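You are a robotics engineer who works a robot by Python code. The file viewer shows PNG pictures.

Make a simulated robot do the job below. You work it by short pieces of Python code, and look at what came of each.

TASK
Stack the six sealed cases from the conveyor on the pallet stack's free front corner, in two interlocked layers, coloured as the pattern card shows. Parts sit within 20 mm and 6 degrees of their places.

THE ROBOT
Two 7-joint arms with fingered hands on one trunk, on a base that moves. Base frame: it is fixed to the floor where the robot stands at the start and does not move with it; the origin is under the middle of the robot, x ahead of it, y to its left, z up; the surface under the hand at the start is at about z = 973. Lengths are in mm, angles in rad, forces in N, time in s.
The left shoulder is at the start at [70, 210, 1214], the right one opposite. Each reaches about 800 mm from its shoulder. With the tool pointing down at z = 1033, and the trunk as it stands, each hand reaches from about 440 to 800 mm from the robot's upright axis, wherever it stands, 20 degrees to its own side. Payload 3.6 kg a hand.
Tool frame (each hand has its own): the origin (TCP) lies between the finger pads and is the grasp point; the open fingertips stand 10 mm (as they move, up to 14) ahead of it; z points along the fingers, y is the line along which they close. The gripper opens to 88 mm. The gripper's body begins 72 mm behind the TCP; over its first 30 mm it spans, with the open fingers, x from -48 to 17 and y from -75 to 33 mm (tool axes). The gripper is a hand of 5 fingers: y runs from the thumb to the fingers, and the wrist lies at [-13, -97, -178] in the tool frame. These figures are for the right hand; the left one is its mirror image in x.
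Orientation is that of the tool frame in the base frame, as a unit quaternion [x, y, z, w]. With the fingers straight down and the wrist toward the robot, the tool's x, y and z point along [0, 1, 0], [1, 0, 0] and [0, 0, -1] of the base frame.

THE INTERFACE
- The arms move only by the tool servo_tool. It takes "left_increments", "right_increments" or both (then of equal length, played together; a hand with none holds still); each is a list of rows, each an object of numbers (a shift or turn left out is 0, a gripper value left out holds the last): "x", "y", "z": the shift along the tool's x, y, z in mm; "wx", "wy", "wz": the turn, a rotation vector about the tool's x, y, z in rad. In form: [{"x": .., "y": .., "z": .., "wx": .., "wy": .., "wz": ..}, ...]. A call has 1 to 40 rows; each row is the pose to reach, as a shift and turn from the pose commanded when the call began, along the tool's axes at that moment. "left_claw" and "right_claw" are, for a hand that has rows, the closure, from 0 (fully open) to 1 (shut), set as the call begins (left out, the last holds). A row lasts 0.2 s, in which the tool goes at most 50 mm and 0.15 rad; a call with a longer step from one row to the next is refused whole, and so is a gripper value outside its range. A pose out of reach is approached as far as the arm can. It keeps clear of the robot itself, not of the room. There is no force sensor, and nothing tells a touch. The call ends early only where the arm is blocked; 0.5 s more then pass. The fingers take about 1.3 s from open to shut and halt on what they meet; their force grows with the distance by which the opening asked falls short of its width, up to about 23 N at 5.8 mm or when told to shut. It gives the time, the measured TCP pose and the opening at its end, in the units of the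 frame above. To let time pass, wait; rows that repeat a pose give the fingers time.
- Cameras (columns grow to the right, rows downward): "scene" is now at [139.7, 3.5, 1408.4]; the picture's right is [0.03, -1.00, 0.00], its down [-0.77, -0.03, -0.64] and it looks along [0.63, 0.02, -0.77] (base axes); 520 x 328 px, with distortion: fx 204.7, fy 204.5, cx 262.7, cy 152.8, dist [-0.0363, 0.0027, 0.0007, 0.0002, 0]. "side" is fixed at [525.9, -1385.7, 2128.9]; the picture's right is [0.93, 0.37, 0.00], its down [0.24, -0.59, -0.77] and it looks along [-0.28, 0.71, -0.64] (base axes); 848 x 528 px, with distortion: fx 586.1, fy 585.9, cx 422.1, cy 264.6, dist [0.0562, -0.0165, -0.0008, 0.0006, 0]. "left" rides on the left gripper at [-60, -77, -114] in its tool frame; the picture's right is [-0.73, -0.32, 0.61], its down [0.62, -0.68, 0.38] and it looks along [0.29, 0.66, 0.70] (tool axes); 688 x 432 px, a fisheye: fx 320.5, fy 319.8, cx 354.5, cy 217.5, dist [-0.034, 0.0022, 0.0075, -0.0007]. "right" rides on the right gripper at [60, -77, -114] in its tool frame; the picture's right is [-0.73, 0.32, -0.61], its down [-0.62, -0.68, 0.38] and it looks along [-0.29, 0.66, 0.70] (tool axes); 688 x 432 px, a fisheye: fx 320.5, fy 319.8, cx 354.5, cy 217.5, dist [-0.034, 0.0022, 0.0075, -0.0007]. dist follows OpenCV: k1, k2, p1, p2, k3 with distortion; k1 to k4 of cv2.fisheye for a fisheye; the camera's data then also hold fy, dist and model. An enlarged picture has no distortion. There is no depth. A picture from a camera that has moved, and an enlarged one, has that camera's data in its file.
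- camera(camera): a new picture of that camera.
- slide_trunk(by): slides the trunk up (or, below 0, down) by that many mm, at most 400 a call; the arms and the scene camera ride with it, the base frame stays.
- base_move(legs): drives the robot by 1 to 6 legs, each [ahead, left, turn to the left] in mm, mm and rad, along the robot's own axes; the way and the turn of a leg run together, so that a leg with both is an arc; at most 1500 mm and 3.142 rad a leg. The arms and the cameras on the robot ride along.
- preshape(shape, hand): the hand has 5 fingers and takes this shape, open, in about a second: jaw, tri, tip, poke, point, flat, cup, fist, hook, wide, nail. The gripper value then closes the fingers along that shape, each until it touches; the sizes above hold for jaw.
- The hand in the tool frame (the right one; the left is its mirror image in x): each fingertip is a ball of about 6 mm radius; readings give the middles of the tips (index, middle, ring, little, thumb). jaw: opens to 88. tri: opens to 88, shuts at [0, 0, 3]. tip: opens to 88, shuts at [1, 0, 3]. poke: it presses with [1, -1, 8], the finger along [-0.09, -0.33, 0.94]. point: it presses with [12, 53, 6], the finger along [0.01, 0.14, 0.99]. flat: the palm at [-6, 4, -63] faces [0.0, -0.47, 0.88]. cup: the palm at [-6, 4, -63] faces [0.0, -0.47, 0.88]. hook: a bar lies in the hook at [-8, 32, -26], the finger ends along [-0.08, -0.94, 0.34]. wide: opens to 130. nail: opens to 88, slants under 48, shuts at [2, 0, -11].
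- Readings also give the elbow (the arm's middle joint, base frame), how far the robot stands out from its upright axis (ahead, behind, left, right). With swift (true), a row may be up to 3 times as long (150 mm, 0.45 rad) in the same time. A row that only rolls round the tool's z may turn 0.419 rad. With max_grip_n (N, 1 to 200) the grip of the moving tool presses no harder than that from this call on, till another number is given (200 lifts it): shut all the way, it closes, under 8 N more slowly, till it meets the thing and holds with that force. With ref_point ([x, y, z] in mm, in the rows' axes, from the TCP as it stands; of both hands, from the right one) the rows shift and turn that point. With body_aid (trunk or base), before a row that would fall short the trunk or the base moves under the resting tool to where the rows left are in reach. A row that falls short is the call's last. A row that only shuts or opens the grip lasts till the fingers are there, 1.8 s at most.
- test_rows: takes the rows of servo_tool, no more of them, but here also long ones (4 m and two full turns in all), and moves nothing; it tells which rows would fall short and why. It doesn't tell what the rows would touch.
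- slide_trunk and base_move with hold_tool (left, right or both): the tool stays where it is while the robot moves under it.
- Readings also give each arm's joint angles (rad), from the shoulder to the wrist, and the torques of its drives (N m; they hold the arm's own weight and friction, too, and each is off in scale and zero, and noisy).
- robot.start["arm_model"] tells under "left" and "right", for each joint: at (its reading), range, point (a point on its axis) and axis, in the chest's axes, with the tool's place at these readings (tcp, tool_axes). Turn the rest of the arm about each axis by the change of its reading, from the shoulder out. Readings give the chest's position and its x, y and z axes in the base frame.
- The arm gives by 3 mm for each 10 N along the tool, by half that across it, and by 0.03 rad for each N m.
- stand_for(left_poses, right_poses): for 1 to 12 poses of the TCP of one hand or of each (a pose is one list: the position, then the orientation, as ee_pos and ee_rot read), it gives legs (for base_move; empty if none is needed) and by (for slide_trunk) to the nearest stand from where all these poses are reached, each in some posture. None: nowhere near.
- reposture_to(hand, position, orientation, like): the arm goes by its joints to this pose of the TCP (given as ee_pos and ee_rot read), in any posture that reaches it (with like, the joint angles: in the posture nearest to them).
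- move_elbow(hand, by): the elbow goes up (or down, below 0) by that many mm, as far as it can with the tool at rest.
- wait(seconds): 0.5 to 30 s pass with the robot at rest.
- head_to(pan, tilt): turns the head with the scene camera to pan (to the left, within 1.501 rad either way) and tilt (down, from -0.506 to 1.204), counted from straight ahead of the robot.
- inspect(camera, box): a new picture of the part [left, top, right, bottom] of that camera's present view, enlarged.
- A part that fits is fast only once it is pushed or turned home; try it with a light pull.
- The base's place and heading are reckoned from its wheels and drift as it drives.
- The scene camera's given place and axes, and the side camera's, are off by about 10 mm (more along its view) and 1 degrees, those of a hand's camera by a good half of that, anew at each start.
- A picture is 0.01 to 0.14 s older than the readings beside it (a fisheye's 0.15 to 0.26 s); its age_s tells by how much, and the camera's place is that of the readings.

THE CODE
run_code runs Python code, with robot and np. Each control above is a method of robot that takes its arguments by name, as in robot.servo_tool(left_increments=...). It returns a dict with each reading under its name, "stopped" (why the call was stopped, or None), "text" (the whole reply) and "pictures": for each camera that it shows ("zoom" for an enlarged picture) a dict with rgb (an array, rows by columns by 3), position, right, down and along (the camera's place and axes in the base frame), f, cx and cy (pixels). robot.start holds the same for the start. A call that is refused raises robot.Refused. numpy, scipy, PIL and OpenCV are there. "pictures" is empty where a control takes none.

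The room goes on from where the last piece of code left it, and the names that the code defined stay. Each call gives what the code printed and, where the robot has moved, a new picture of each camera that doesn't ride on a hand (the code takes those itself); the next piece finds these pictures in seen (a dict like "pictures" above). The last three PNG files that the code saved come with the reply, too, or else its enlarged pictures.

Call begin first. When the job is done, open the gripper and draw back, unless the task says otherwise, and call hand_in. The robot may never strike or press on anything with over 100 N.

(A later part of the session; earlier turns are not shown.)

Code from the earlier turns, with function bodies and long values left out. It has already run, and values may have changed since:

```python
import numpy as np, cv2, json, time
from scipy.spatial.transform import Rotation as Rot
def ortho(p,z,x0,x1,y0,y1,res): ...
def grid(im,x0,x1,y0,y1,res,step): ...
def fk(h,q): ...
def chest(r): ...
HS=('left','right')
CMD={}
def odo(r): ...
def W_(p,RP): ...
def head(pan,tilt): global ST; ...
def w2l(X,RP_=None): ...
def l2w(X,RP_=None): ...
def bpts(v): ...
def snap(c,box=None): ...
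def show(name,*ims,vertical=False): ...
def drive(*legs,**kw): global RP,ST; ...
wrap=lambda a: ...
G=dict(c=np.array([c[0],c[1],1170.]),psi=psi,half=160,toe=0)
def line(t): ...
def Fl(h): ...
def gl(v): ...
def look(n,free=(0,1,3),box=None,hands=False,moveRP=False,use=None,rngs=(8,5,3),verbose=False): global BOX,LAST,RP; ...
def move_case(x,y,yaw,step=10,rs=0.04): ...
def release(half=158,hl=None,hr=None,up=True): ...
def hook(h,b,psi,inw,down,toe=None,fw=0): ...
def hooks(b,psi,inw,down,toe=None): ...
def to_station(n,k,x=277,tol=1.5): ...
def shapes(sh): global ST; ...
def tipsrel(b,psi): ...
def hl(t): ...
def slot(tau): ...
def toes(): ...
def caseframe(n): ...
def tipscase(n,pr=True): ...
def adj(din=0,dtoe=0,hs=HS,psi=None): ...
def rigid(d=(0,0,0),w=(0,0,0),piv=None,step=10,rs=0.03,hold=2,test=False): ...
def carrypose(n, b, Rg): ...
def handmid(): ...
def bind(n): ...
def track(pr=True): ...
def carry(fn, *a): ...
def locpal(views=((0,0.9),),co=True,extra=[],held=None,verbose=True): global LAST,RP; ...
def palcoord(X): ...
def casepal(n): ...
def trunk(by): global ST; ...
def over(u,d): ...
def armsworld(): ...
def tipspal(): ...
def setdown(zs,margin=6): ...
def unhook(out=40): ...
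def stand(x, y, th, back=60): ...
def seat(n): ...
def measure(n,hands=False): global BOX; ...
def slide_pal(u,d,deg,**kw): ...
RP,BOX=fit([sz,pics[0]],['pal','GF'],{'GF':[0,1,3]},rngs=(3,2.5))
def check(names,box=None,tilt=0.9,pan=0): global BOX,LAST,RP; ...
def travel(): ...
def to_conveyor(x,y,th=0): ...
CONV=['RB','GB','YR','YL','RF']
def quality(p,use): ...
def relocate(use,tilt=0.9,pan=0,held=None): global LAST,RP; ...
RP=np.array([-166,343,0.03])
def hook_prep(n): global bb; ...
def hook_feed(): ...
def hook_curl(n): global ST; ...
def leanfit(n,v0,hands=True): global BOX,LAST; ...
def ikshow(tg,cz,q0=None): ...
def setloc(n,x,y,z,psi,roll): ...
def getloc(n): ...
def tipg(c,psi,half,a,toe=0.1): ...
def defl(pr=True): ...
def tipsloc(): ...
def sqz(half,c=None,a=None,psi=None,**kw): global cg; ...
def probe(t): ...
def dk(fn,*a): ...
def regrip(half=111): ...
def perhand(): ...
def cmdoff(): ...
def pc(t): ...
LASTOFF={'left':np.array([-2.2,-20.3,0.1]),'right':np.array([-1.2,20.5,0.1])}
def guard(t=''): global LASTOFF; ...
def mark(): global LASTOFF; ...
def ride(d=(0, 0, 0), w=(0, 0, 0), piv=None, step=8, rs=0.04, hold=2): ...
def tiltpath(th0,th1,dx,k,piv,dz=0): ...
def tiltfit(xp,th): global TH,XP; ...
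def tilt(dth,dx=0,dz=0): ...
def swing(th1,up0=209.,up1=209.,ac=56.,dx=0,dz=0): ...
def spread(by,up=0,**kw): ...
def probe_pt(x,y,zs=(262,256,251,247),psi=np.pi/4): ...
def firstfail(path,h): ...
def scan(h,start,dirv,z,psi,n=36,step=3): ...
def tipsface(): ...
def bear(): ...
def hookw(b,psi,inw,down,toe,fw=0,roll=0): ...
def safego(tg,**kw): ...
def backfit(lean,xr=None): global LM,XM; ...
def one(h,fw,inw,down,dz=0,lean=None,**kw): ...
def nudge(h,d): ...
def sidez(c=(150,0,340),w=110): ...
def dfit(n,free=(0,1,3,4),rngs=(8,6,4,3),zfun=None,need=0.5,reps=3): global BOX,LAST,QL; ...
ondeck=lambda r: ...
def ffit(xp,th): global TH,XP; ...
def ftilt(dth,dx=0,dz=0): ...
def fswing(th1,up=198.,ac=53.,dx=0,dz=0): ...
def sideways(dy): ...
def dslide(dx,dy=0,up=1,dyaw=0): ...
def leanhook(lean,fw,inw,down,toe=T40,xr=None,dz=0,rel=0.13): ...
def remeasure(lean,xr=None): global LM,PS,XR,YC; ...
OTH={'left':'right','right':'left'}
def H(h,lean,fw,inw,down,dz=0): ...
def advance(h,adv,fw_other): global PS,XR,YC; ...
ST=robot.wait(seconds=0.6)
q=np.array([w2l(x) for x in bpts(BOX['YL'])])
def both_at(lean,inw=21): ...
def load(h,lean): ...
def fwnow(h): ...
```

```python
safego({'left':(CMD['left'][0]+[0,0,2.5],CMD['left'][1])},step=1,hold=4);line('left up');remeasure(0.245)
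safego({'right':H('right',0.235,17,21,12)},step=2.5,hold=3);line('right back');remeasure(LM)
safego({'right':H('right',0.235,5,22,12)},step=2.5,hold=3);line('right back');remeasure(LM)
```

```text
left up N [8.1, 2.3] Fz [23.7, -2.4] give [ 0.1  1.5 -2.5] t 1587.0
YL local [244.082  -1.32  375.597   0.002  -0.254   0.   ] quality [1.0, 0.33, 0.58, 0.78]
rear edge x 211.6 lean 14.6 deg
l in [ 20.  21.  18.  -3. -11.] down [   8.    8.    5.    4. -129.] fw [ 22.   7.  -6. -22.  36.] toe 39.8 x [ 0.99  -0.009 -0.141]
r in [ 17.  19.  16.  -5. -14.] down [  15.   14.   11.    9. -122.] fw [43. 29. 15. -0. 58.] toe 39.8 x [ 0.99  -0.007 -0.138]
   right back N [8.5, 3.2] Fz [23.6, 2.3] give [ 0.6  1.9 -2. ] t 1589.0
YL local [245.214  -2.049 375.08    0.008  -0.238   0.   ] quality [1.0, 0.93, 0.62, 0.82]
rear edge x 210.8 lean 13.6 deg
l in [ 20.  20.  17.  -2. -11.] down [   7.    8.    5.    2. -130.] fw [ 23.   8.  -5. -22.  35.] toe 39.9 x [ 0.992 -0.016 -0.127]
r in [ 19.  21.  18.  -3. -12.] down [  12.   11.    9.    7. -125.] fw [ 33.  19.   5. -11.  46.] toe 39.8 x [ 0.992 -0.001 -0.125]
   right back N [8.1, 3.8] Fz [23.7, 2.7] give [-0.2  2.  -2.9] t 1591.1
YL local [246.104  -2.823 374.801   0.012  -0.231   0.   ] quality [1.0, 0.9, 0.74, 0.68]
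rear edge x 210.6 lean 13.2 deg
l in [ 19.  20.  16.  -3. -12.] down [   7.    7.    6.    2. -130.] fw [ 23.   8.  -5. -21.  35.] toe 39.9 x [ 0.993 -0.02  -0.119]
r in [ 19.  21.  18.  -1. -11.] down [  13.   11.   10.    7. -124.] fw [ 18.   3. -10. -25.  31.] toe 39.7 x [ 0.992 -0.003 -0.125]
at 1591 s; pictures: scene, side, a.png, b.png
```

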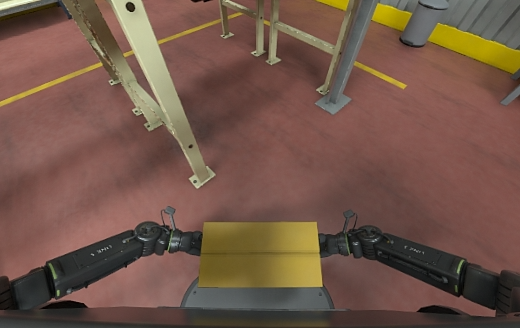

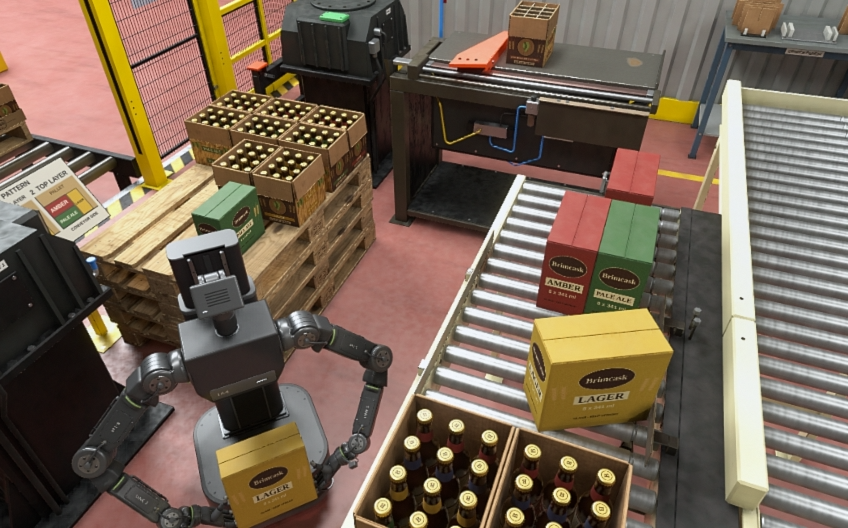

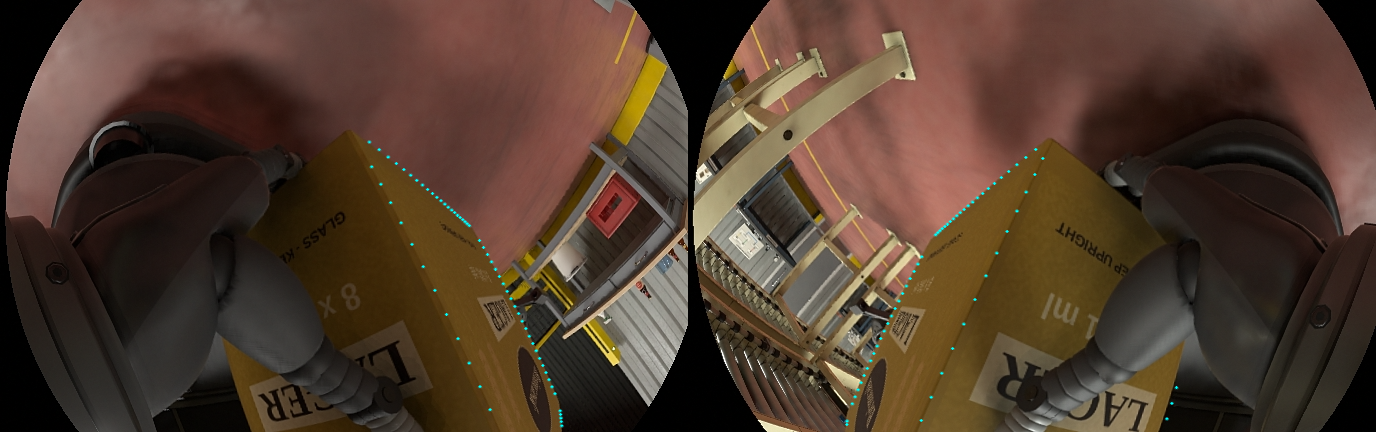

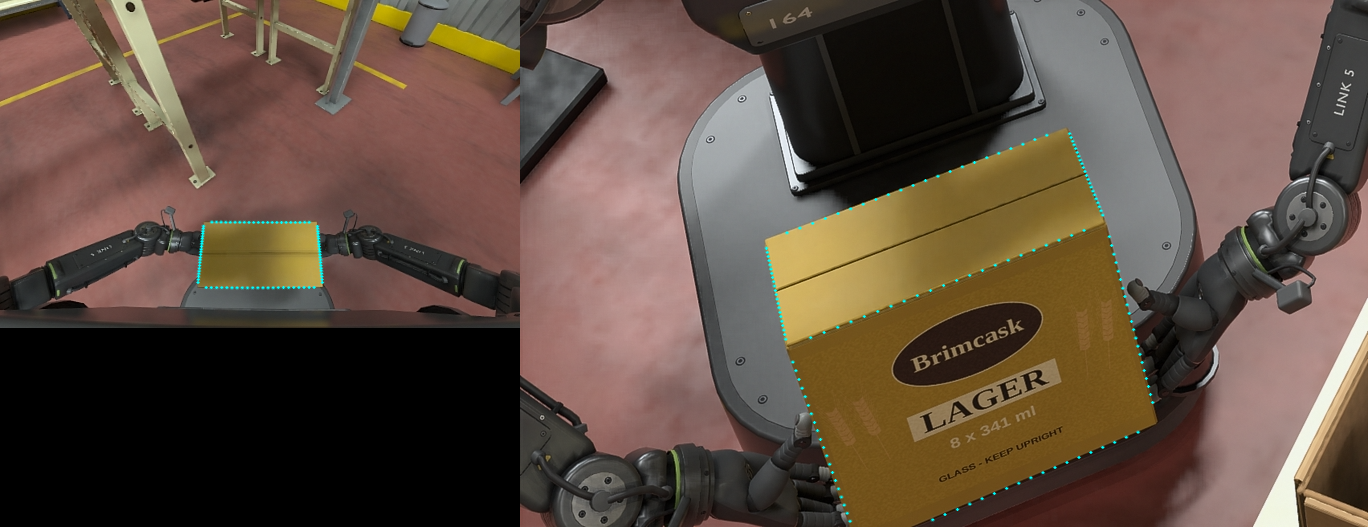

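```python
both_at(0.21,22);both_at(0.125,23)
safego(adj(2.5,-2),step=2,hold=1);line('snug1')
safego(adj(2.5,-1.5),step=2,hold=1);line('snug2')
safego(adj(1.5,-0.3),step=2,hold=2);line('snug3');pc('snug');remeasure(LM)
```

```text
both N [7.8, 5.9] Fz [16.9, 14.2] give [ 0.7  2.8 -3.2] t 1592.9
YL local [247.493  -4.212 373.87   -0.002  -0.205   0.   ] quality [1.0, 0.44, 0.45, 0.87]
rear edge x 208.8 lean 11.7 deg
l in [ 18.  18.  15.  -3. -13.] down [   8.    9.    5.    2. -128.] fw [ 23.   9.  -5. -19.  35.] toe 39.5 x [ 0.992  0.012 -0.125]
r in [ 19.  21.  17.  -3. -12.] down [   9.    8.    9.    5. -128.] fw [ 20.   5.  -8. -24.  33.] toe 39.9 x [ 0.993  0.02  -0.119]
   both N [11.6, 8.0] Fz [19.3, 18.6] give [ 0.6  2.9 -3.2] t 1595.0
YL local [260.107  -4.965 369.061  -0.006  -0.099   0.   ] quality [1.0, 0.82, 0.54, 0.82]
rear edge x 208.1 lean 5.7 deg
l in [ 17.  19.  16.  -3. -11.] down [   7.    7.    5.   -0. -132.] fw [ 24.  10.  -5. -19.  33.] toe 39.5 x [ 0.995  0.002 -0.102]
r in [ 18.  21.  17.  -4. -11.] down [   8.    6.    6.    5. -130.] fw [ 19.   5.  -8. -24.  30.] toe 39.6 x [ 0.995  0.007 -0.101]
   snug1 N [15.6, 13.3] Fz [18.1, 16.3] give [ 1.6  5.4 -4.5] t 1596.5
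   snug2 N [25.4, 23.0] Fz [14.9, 21.2] give [ 0.8  9.5 -4.4] t 1597.9
   snug3 N [28.0, 26.9] Fz [16.6, 17.5] give [ 0.4 10.9 -4.2] t 1599.1
    snug l real [  1.1 -10.3   3.1] mine [-1.2 -9.8  2.8] | r real [ 0.2 10.8  5. ] mine [-0.1 11.2  5.8] N [28.0, 26.9] t 1599.1
YL local [258.136  -5.029 369.886  -0.01   -0.116   0.   ] quality [0.97, 0.14, 0.87, 0.8]
rear edge x 208.2 lean 6.6 deg
l in [18. 19. 16. -2. -5.] down [   8.    9.    7.    1. -131.] fw [ 23.   9.  -6. -19.  34.] toe 36.4 x [ 0.993  0.002 -0.116]
r in [18. 21. 17. -2. -6.] down [   9.    8.    7.    4. -130.] fw [ 20.   6.  -8. -22.  33.] toe 37.1 x [ 0.993  0.01  -0.117]
at 1599 s; pictures: scene, side, a.png, b.png
```

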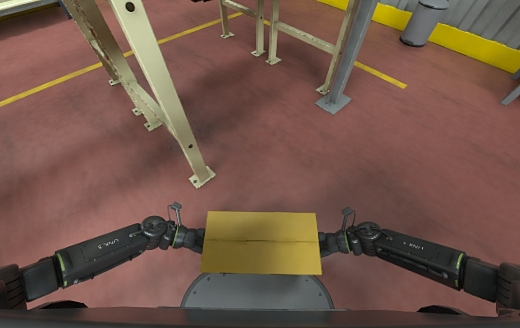

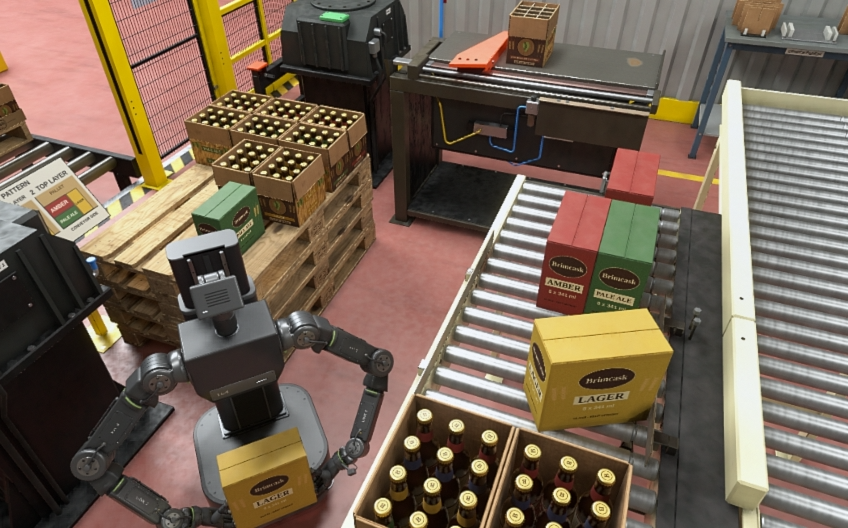

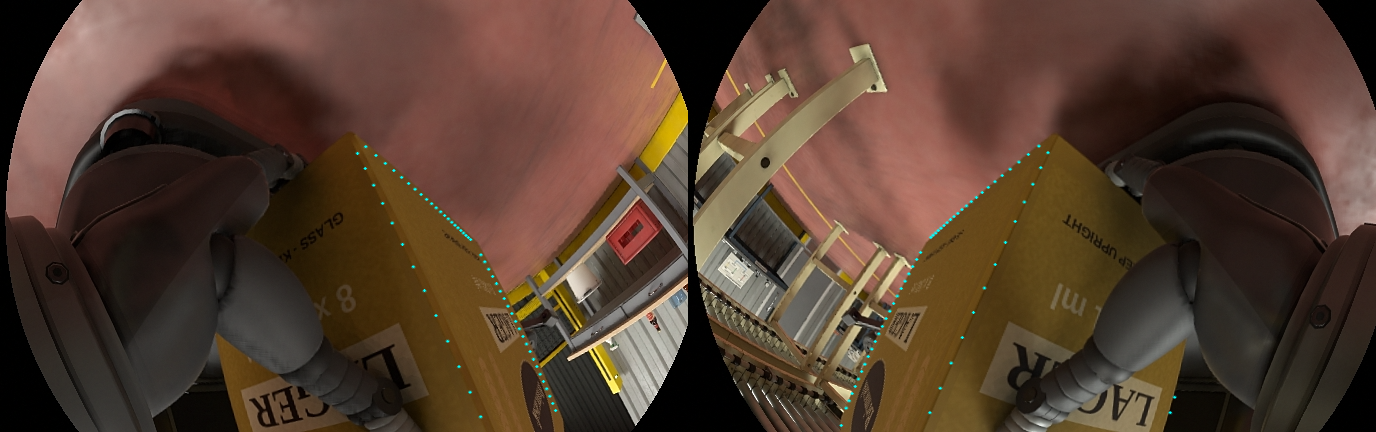

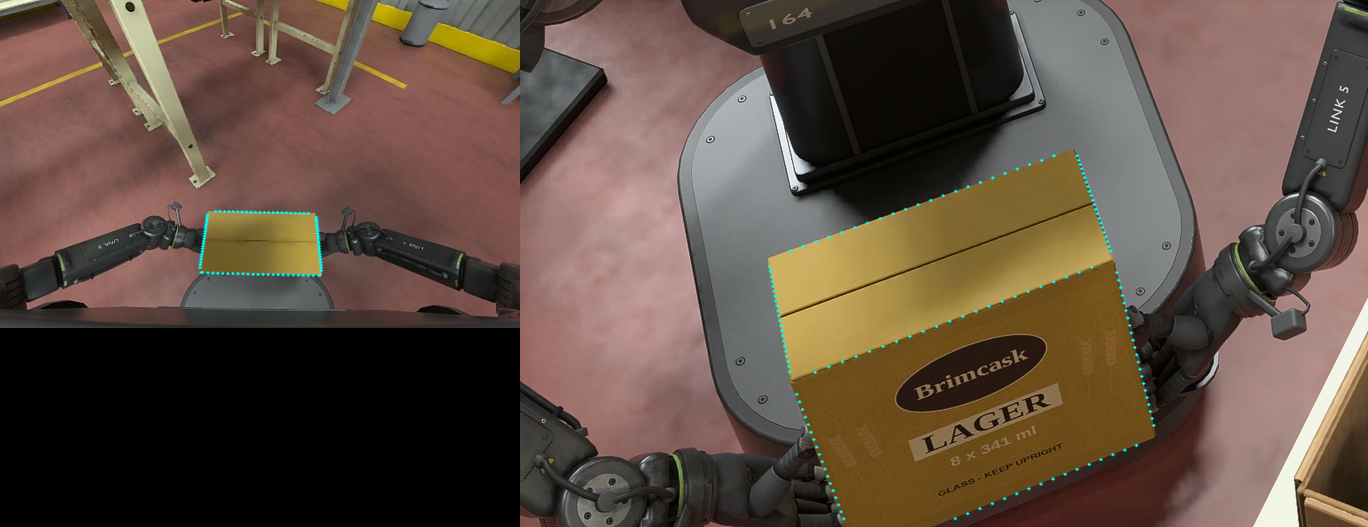

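```python
safego(adj(-0.8,0.3),step=2,hold=1);line('snug')
bind('YL')
def dtrack():
    n=G['n'];m,Rm=handmid();carrypose(n,m+Rm@G['rel'][0],Rm@G['rel'][1]);dfit(n,free=range(6),rngs=(8,6,4,3));bind(n)
    b,Rg=caseframe(n);print('case bottom',b.round(1),'lean %.3f tilt %.3f'%(Rg[0,2],Rg[1,2]),'rel',G['rel'][0].round(1),Rot.from_matrix(G['rel'][1]).as_rotvec().round(3));tipscase(n)
rigid([0,0,12],w=[0,0.07,0],step=2,rs=0.012,hold=3);line('lift');dtrack()
rigid([0,0,14],w=[0,0.08,0],step=2.5,rs=0.015,hold=3);line('lift');dtrack();pc('lift')
```

```text
snug N [27.5, 26.2] Fz [18.1, 18.1] give [ 0.6  9.8 -4.4] t 1599.9
   lift N [26.8, 23.4] Fz [28.4, 26.3] give [ 0.5 10.5 -6.6] t 1602.3
YL local [266.742  -4.4   380.175  -0.005  -0.054   0.013] quality [0.94, 0.89, 0.79, 0.83]
case bottom [273.1  -5.9 263.3] lean -0.054 tilt 0.013 rel [-9.  -0.8  7.7] [-0.011 -0.108  0.014]
l in [15. 17. 15. -4. -5.] down [   8.    8.    6.   -1. -131.] fw [ 24.   9.  -5. -18.  36.] toe 35.9 x [ 0.994 -0.004 -0.11 ]
r in [18. 20. 16. -2. -6.] down [  13.    9.    8.    4. -128.] fw [ 20.   6.  -8. -21.  31.] toe 37.0 x [ 0.994  0.006 -0.105]
   lift N [26.8, 23.9] Fz [28.6, 21.8] give [ 0.5 10.1 -6.1] t 1604.7
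YL local [275.739  -4.821 395.663  -0.004   0.01    0.014] quality [0.99, 0.78, 0.49, 0.87]
case bottom [274.6  -6.5 278.6] lean 0.010 tilt 0.014 rel [-8.  -1.5  7.9] [-0.01  -0.127  0.016]
l in [17. 17. 15. -2. -3.] down [   9.    9.    6.   -0. -130.] fw [ 24.   8.  -6. -20.  36.] toe 35.9 x [ 0.992 -0.01  -0.128]
r in [19. 21. 17. -2. -5.] down [  11.    9.    9.    4. -128.] fw [ 19.   4.  -9. -24.  31.] toe 37.5 x [ 0.992  0.01  -0.125]
    lift l real [-0.1 -9.1  6.4] mine [-2.1 -9.3  5.7] | r real [-0.5 10.4  6.6] mine [-0.6 11.   7.2] N [26.8, 23.9] t 1604.7
at 1605 s; pictures: scene, side, a.png, b.png
```

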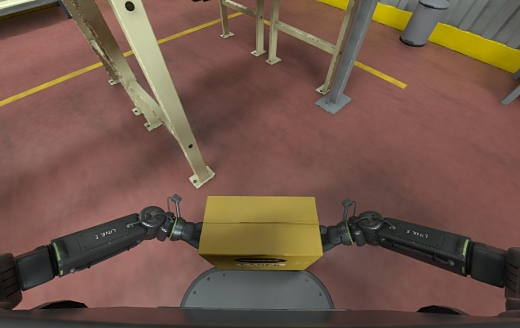

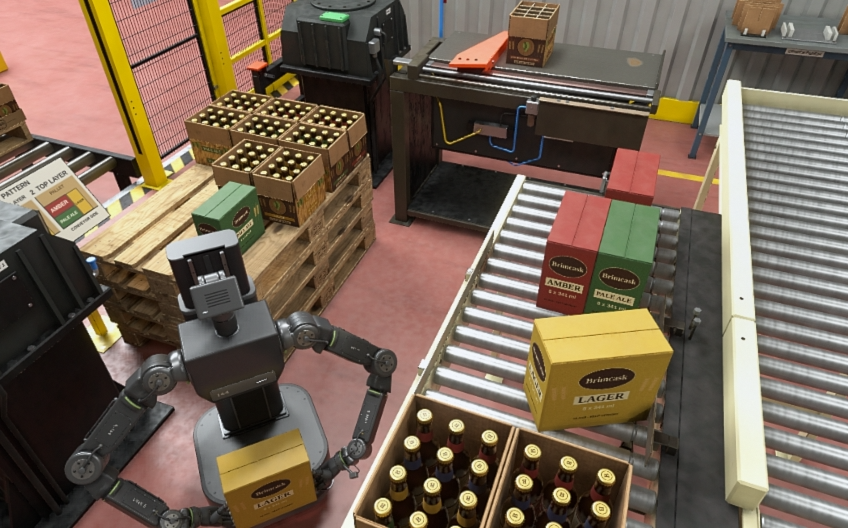

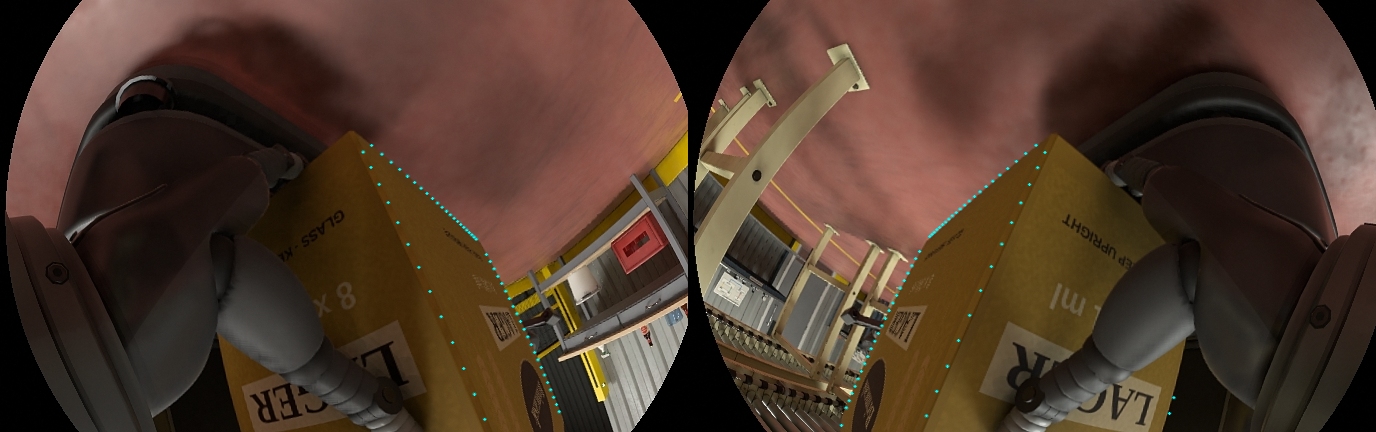

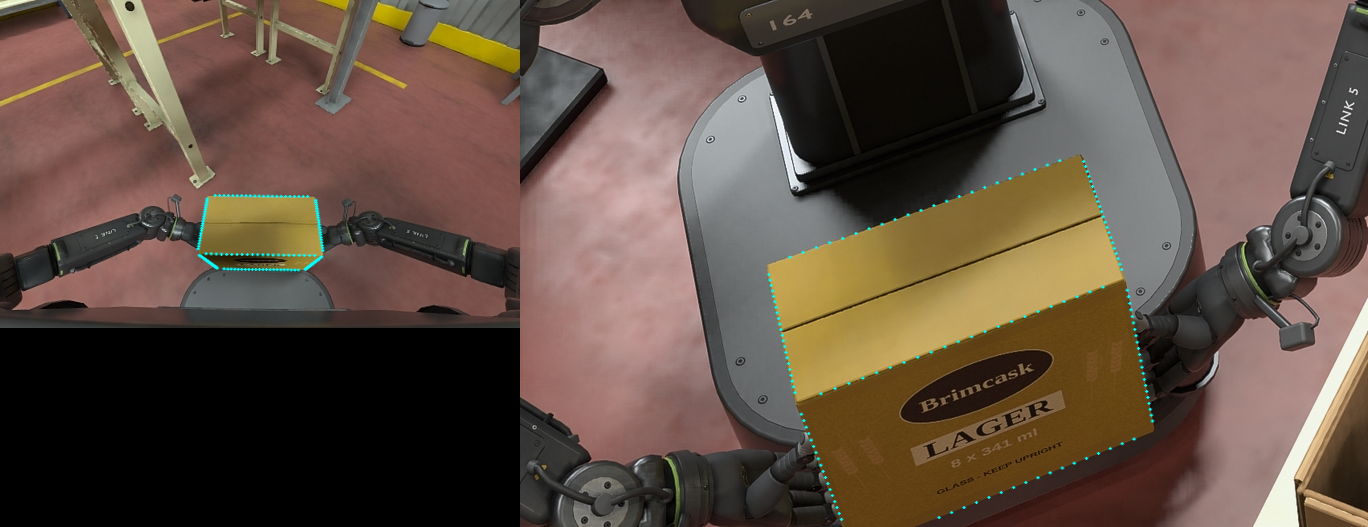

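```python
def held(t=''):
    # stops the code if the hands no longer bear the case
    o=cmdoff();z=[o[h][0][2] for h in HS];m=[np.linalg.norm(o[h][0]) for h in HS]
    assert not ST['stopped'] and min(m)>6 and np.mean(z)>2.5,('not held as expected',t,o)
def armmove(d=(0,0,0),w=(0,0,0),step=5,rs=0.015):
    ok=[];carry(lambda:ok.append(rigid(d,w,step=step,rs=rs,hold=2)));assert ok[0];mark();print('   arms',[LASTOFF[h].round(0).tolist() for h in HS]);held()
def basemove(leg):
    carry(drive,leg);guard('base');held()
def trunkmove(by):
    carry(trunk,by);guard('trunk');held()
mark()
armmove([30,3,70],w=[0,0.015,0]);armmove([60,3,65]);dtrack();armmove([62,0,60]);armsworld()
head(0,0.9);guard('head');track()
```

```text
arms [[-2.0, -11.0, 8.0], [0.0, 10.0, 7.0]]
   arms [[-1.0, -10.0, 8.0], [1.0, 12.0, 8.0]]
YL local [367.468   0.769 528.302  -0.006   0.032   0.014] quality [0.93, 0.16, 0.74, 0.83]
case bottom [363.7  -0.8 411.3] lean 0.032 tilt 0.013 rel [-8.2 -1.9  7.2] [-0.006 -0.125  0.023]
l in [15. 16. 14. -3. -6.] down [   7.    9.    6.   -2. -131.] fw [ 24.   9.  -5. -17.  37.] toe 35.8 x [ 0.992 -0.007 -0.128]
r in [19. 21. 17. -2. -6.] down [   9.    8.    7.    1. -129.] fw [ 19.   4. -10. -23.  31.] toe 37.4 x [ 0.993  0.016 -0.121]
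   arms [[-1.0, -10.0, 8.0], [-2.0, 12.0, 9.0]]
left elbow [ -46. -251.  660.] wrist [  26. -529.  604.]
right elbow [-666. -920.  689.] wrist [-389. -960.  604.]
    head offs [[-1.0, -9.0, 8.0], [-2.0, 12.0, 10.0]] N [32.0, 31.5] Fz [30.0, 25.7] t 1618.9
case bottom [426.7   0.  470. ] yaw -0.001 lean 0.029 tilt 0.011 rel [-8.4 -0.7  6.6] [-0.012 -0.128  0.017]
l in [16. 18. 14. -2. -3.] down [   7.    7.    5.   -2. -133.] fw [ 23.   9.  -4. -18.  36.] toe 35.9 x [ 0.992 -0.007 -0.13 ]
r in [18. 20. 16. -3. -7.] down [   9.    8.    8.    1. -129.] fw [ 20.   5.  -8. -22.  32.] toe 37.3 x [ 0.992  0.012 -0.125]
at 1619 s; pictures: scene, side, a.png, b.png
```

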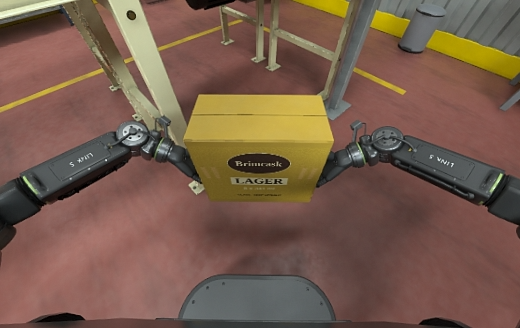

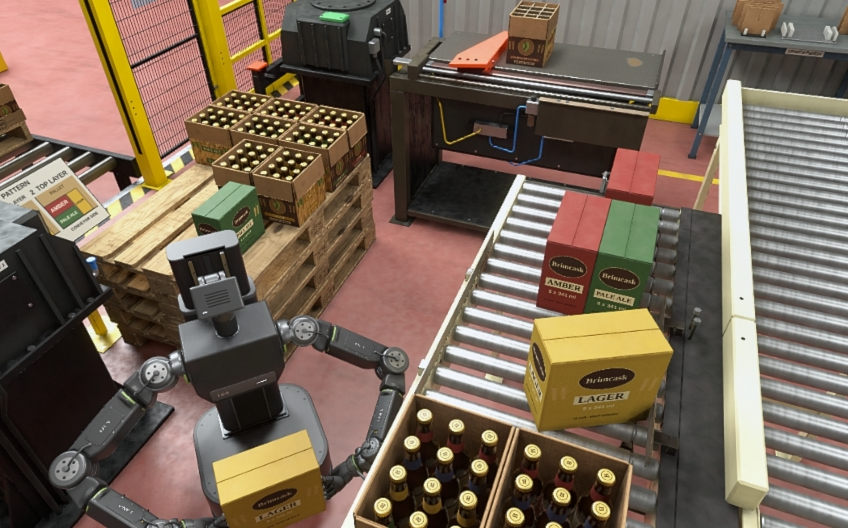

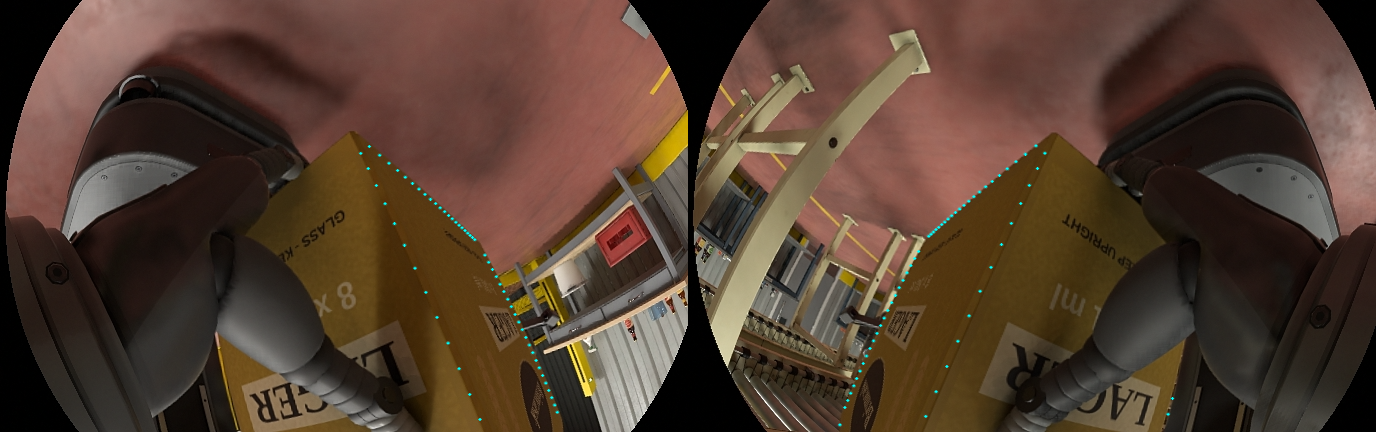

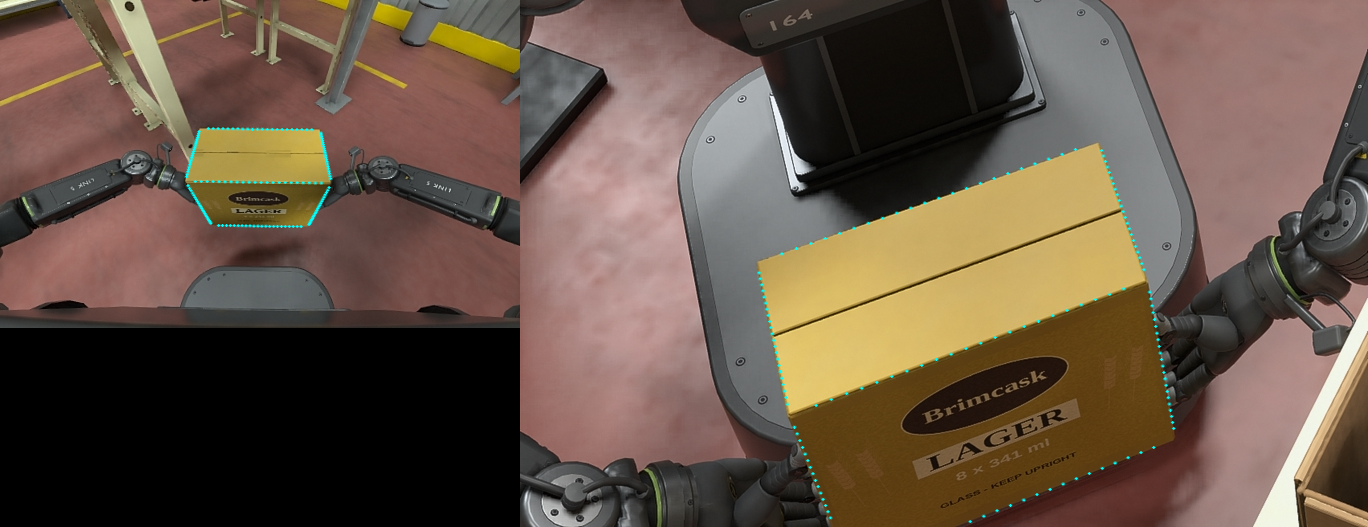

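```python
trunkmove(200);trunkmove(200);trunkmove(195);track()
s=relocate(CONV,pan=0.8,tilt=0.7,held='YL');guard('head');head(0,0.9);guard('head')
d=w2l([-440,-340,0]);basemove([d[0],d[1],0])
def turn_steps(t,mx=0.4):
    tot=wrap(t-RP[2]) if not isinstance(t,tuple) else t[0];k=int(np.ceil(abs(tot)/mx))
    for i in range(k): basemove([0,0,tot/k])
turn_steps((1.6,));track()
```

```text
trunk None 200 991.2
    trunk offs [[-2.0, -11.0, 9.0], [-1.0, 11.0, 10.0]] N [32.8, 31.6] Fz [31.0, 26.7] t 1622.0
trunk None 200 1192.2
    trunk offs [[-2.0, -10.0, 8.0], [-3.0, 11.0, 10.0]] N [33.9, 33.1] Fz [31.5, 27.1] t 1625.2
trunk None 195 1386.8
    trunk offs [[-3.0, -10.0, 10.0], [-5.0, 11.0, 10.0]] N [32.2, 31.4] Fz [31.0, 27.2] t 1628.2
case bottom [ 429.    -0.3 1063.9] yaw -0.003 lean 0.032 tilt 0.013 rel [-8.5 -1.4  6.7] [-0.01  -0.126  0.014]
l in [16. 17. 16. -2. -3.] down [   8.    8.    6.   -2. -133.] fw [ 24.   9.  -5. -17.  36.] toe 35.7 x [ 0.992 -0.003 -0.126]
r in [19. 21. 17. -2. -5.] down [   8.    8.    7.    1. -129.] fw [ 21.   5.  -7. -22.  33.] toe 37.4 x [ 0.992  0.016 -0.124]
located [-509.439 -436.252   -0.76 ] was [-510.604 -436.456   -0.756] quality 0.90
    head offs [[-2.0, -10.0, 9.0], [-5.0, 11.0, 10.0]] N [32.3, 31.0] Fz [30.8, 26.1] t 1629.7
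    head offs [[-2.0, -10.0, 9.0], [-3.0, 10.0, 9.0]] N [32.2, 32.0] Fz [30.8, 25.9] t 1631.3
drive None odo step [-17.7 121.3] 0.0 RP [-438.703 -336.099   -0.76 ]
    base offs [[-2.0, -11.0, 8.0], [-3.0, 11.0, 9.0]] N [34.2, 32.2] Fz [30.1, 25.5] t 1637.0
drive None odo step [-1.7  1.5] 0.418 RP [-438.911 -333.873   -0.342]
    base offs [[-4.0, -11.0, 8.0], [-4.0, 11.0, 8.0]] N [33.2, 32.3] Fz [29.9, 26.4] t 1643.4
drive None odo step [ 3.1 -1.8] 0.396 RP [-436.538 -336.589    0.054]
    base offs [[-3.0, -11.0, 9.0], [-2.0, 11.0, 8.0]] N [32.9, 30.9] Fz [30.5, 25.3] t 1648.9
drive None odo step [-1.4 -1.4] 0.424 RP [-437.872 -338.079    0.478]
    base offs [[-2.0, -10.0, 8.0], [-3.0, 11.0, 9.0]] N [32.6, 31.0] Fz [29.9, 25.1] t 1655.2
drive None odo step [-0.2  1.8] 0.404 RP [-438.846 -336.589    0.882]
    base offs [[-3.0, -10.0, 8.0], [-2.0, 11.0, 8.0]] N [33.7, 32.2] Fz [30.2, 26.5] t 1661.2
case bottom [ 429.6   -6.  1065.3] yaw -0.003 lean 0.028 tilt 0.016 rel [-8.1 -4.2  6.2] [-0.014 -0.129  0.028]
l in [14. 15. 11. -5. -5.] down [   6.    7.    4.   -4. -134.] fw [ 24.  10.  -3. -16.  38.] toe 35.4 x [ 0.991 -0.007 -0.131]
r in [22. 23. 20.  1. -3.] down [   8.    8.    6.    2. -129.] fw [ 18.   3. -10. -25.  31.] toe 37.6 x [ 0.992  0.013 -0.125]
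at 1661 s; pictures: scene, side, 2334_zoom.png, 2356_zoom.png
```

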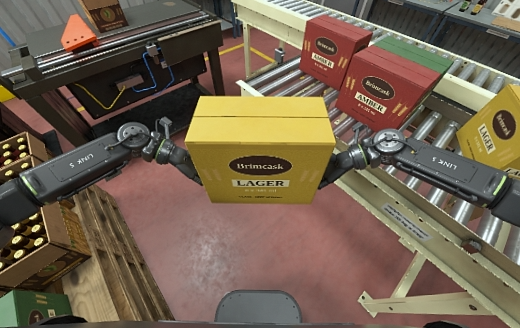

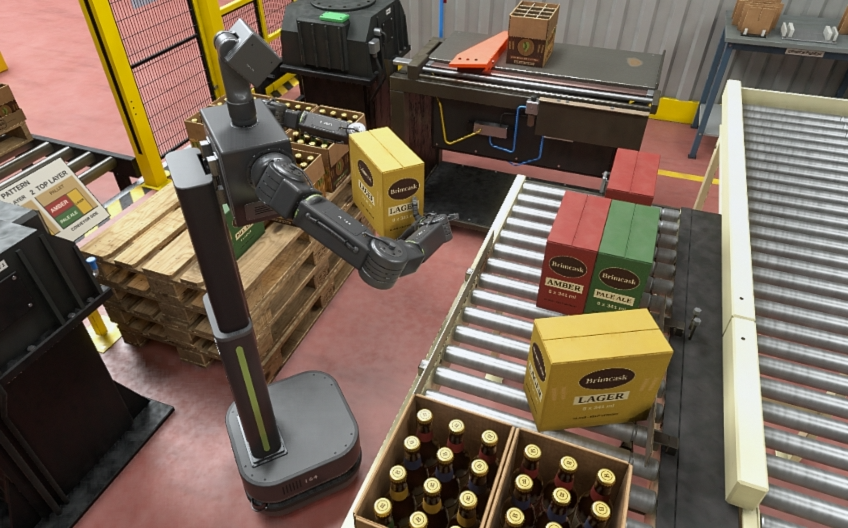

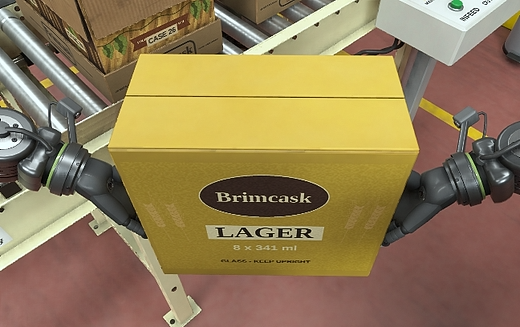

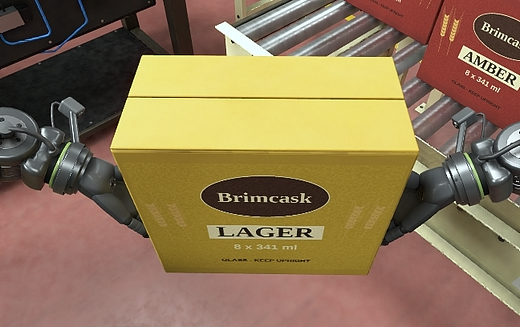

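```python
def track(pr=True):
    global BOX,LAST
    n=G['n'];m,Rm=handmid();carrypose(n,m+Rm@G['rel'][0],Rm@G['rel'][1]);old=G['rel']
    look(n,free=range(6),rngs=(8,6,4,3),hands=True);q=[round(quality(p,[n]),2) for p in LAST];bind(n)
    b,Rg=caseframe(n)
    if pr: print('case bottom',b.round(1),'yaw %.3f lean %.3f tilt %.3f'%(np.arctan2(-Rg[0,1],Rg[1,1]),Rg[0,2],Rg[1,2]),'rel',G['rel'][0].round(1),Rot.from_matrix(G['rel'][1]).as_rotvec().round(3),'quality',q);tipscase(n)
    assert q[0]>0.6 and np.linalg.norm(G['rel'][0]-old[0])<9,'case not where expected'
track()
turn_steps((0.8,));track();turn_steps((0.8,));track()
s=relocate(['pal','GF'],pan=0.7,held='YL');guard('head');head(0,0.9);guard('head')
print(casepal('YL'),over(59,41));armsworld()
```

```text
case bottom [ 430.1   -6.3 1065.1] yaw -0.005 lean 0.027 tilt 0.018 rel [-7.5 -4.6  6.1] [-0.015 -0.13   0.026] quality [0.99, 1.0, 0.92, 0.46]
l in [14. 14. 11. -5. -5.] down [   5.    7.    4.   -4. -134.] fw [ 23.   9.  -4. -17.  37.] toe 35.3 x [ 0.991 -0.005 -0.133]
r in [23. 24. 20.  1. -3.] down [   9.    8.    6.    2. -129.] fw [ 17.   3. -10. -25.  31.] toe 37.7 x [ 0.992  0.015 -0.126]
drive None odo step [-1.8 -2.3] 0.414 RP [-438.192 -339.456    1.296]
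    base offs [[-2.0, -11.0, 8.0], [-2.0, 10.0, 9.0]] N [33.2, 30.7] Fz [29.9, 25.0] t 1666.6
drive None odo step [10.3  0.5] 0.408 RP [-435.914 -329.416    1.704]
    base offs [[-2.0, -12.0, 8.0], [-3.0, 11.0, 9.0]] N [33.4, 31.6] Fz [30.7, 26.4] t 1672.0
case bottom [ 421.5   -0.6 1065. ] yaw 0.002 lean 0.029 tilt 0.015 rel [-8.8 -4.2  6. ] [-0.009 -0.13   0.021] quality [0.97, 0.99, 0.5, 0.56]
l in [12. 14. 10. -5. -6.] down [   7.    7.    5.   -4. -133.] fw [ 24.  10.  -3. -17.  38.] toe 35.6 x [ 0.991 -0.007 -0.132]
r in [21. 23. 19. -0. -4.] down [   8.    7.    7.    2. -129.] fw [ 19.   5.  -8. -23.  32.] toe 37.5 x [ 0.992  0.011 -0.127]
drive None odo step [-7.   2.6] 0.401 RP [-437.551 -336.701    2.105]
    base offs [[-2.0, -12.0, 8.0], [-3.0, 12.0, 8.0]] N [32.6, 31.9] Fz [31.2, 27.1] t 1677.6
drive None odo step [-0.2  2.8] 0.405 RP [-439.899 -338.304    2.51 ]
    base offs [[-2.0, -12.0, 9.0], [-3.0, 11.0, 8.0]] N [33.1, 32.1] Fz [29.1, 24.6] t 1683.4
case bottom [ 427.7   -6.7 1064.3] yaw 0.001 lean 0.026 tilt 0.016 rel [-8.3 -4.4  5.6] [-0.01  -0.131  0.022] quality [0.95, 0.89, 0.41, 0.62]
l in [13. 13. 10. -5. -6.] down [   6.    7.    4.   -5. -134.] fw [ 24.  10.  -3. -16.  37.] toe 35.4 x [ 0.991 -0.004 -0.133]
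r in [22. 23. 19. -1. -3.] down [   7.    7.    6.    1. -131.] fw [ 19.   4. -10. -22.  32.] toe 37.6 x [ 0.992  0.015 -0.129]
located [-438.85  -334.593    2.425] was [-439.899 -338.304    2.51 ] quality 0.98
    head offs [[-2.0, -11.0, 9.0], [-3.0, 12.0, 8.0]] N [32.2, 31.0] Fz [30.6, 25.6] t 1684.9
    head offs [[-2.0, -11.0, 9.0], [-3.0, 12.0, 9.0]] N [33.6, 32.8] Fz [30.8, 25.4] t 1686.4
[  31.8   -5.9 1064.3  -41.6    1.5    0.9] [53.1   10.871  0.   ]
left elbow [-896. -533. 1258.] wrist [-977. -258. 1198.]
right elbow [-302.  163. 1284.] wrist [-581.  189. 1198.]
at 1686 s; pictures: scene, side, 2359_zoom.png, 2369_zoom.png, 2379_zoom.png
```

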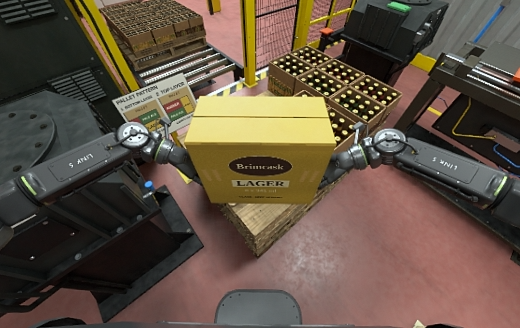

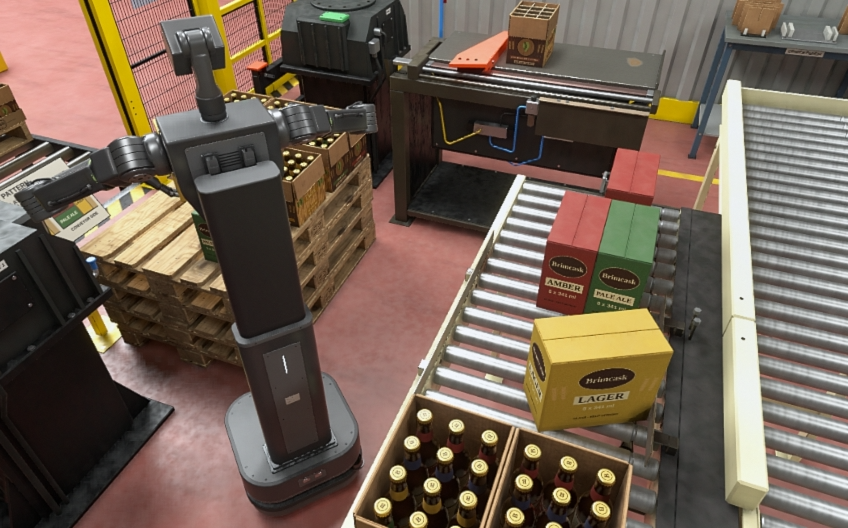

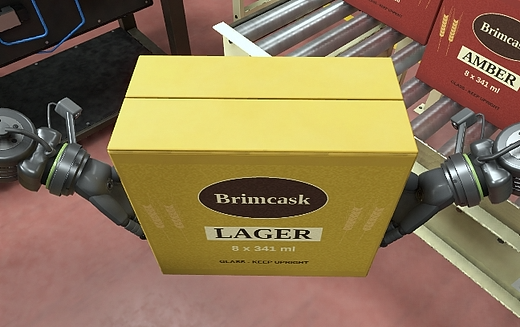

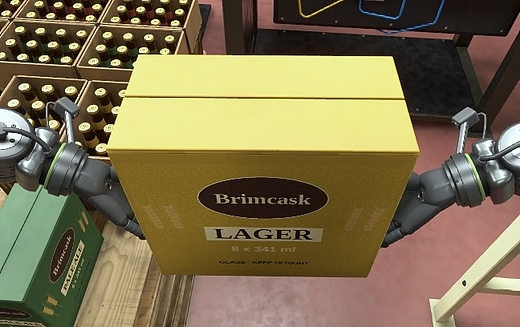

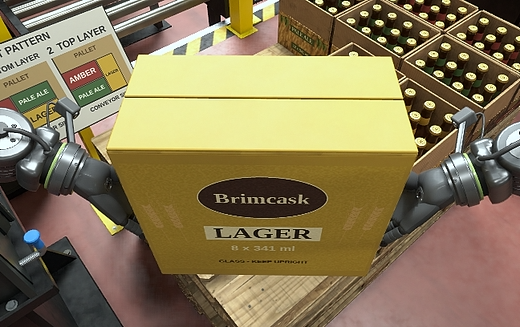

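```python
def pedclear():
    o,Ro=odo(ST);cp,cR=chest(ST);pts=fk('left',ST['left_joint angles'])[2];P=[l2w(Ro.T@(cp+cR@pts[i]-o)) for i in (1,3,5)]
    S=np.vstack([np.linspace(P[0],P[1],15),np.linspace(P[1],P[2],15)]);d=np.hypot(np.maximum(S[:,0]+1065,0),np.maximum(S[:,1]+315,0))
    print('left arm axis to pedestal (plan) %.0f mm'%d.min());return d.min()
armmove([0,0,0],w=[0.012,0,0],step=3,rs=0.006)
basemove([28,-8,0]);d=over(54,46);print(d);armmove([d[0],d[1],0],step=4)
assert pedclear()>80
trunkmove(-200);trunkmove(-200);track();pedclear()
pics=locpal(views=((0.7,.9),(-.4,.8),(0,.9)),held='YL',extra=['GF']);guard('head');held()
print(casepal('YL'),over(54,46));tipspal();armsworld()
```

```text
arms [[-3.0, -11.0, 9.0], [-4.0, 11.0, 11.0]]
drive None odo step [ 26.1 -11.8] 0.002 RP [-450.78  -308.572    2.427]
    base offs [[-3.0, -11.0, 8.0], [-3.0, 11.0, 8.0]] N [32.4, 30.7] Fz [29.3, 24.4] t 1690.1
[25.638 24.501  0.   ]
   arms [[-3.0, -12.0, 9.0], [-3.0, 11.0, 10.0]]
left arm axis to pedestal (plan) 65 mm
Traceback (most recent call last):
  File "code148", line 7, in <module>
    assert pedclear()>80
           ^^^^^^^^^^^^^
AssertionError
at 1693 s; pictures: scene, side
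```

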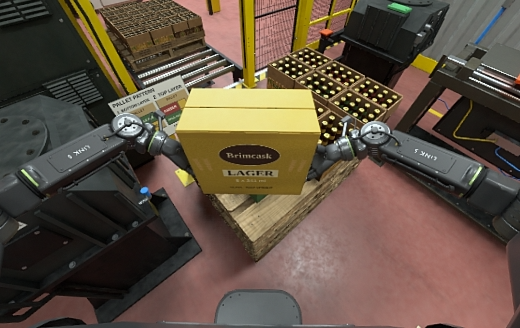

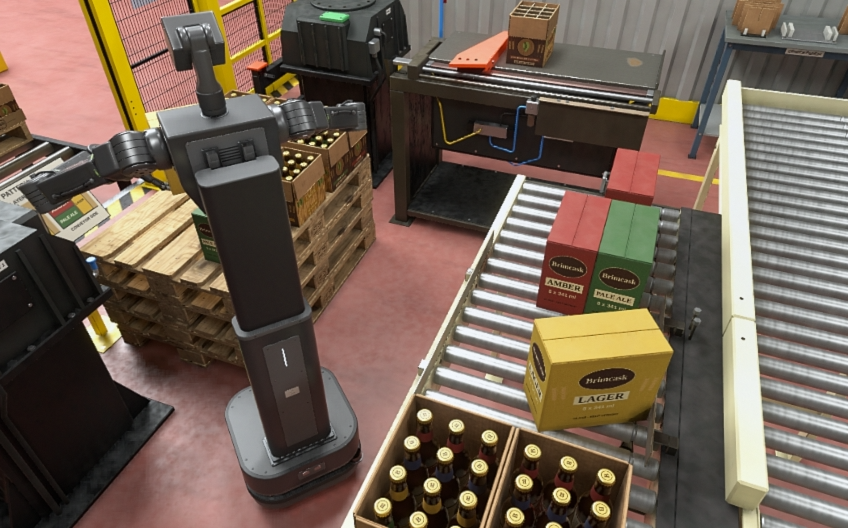

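```python
armsworld()
head(0.9,1.0);guard('head');s=snap('scene');pw=W_(s,RP)
im=ortho(pw,720,-1300,-850,-750,-100,0.8);im=np.array(grid(im,-1300,-850,-750,-100,0.8,50))
show('a.png',im);show('b.png',cv2.resize(s['rgb'],None,fx=2,fy=2,interpolation=cv2.INTER_CUBIC))
o,Ro=odo(ST);cp,cR=chest(ST);pts=fk('left',ST['left_joint angles'])[2];P=[l2w(Ro.T@(cp+cR@pts[i]-o)) for i in (1,3,5)]
S=np.linspace(P[1],P[2],30);print('to plate corner',np.hypot(S[:,0]+1073,S[:,1]+347).min(),'to knob',np.hypot(S[:,0]+1139,S[:,1]+325).min())
head(0,0.9);guard('head')
```

```text
left elbow [-917. -502. 1260.] wrist [-1027.  -237.  1203.]
right elbow [-352.  185. 1274.] wrist [-633.  212. 1196.]
    head offs [[-3.0, -12.0, 9.0], [-3.0, 11.0, 9.0]] N [31.3, 32.7] Fz [30.9, 27.3] t 1694.5
to plate corner 84.83073474934741 to knob 137.162062757918
    head offs [[-3.0, -12.0, 9.0], [-3.0, 11.0, 9.0]] N [31.2, 32.8] Fz [29.5, 26.3] t 1696.1
at 1696 s; pictures: scene, side, a.png, b.png
```

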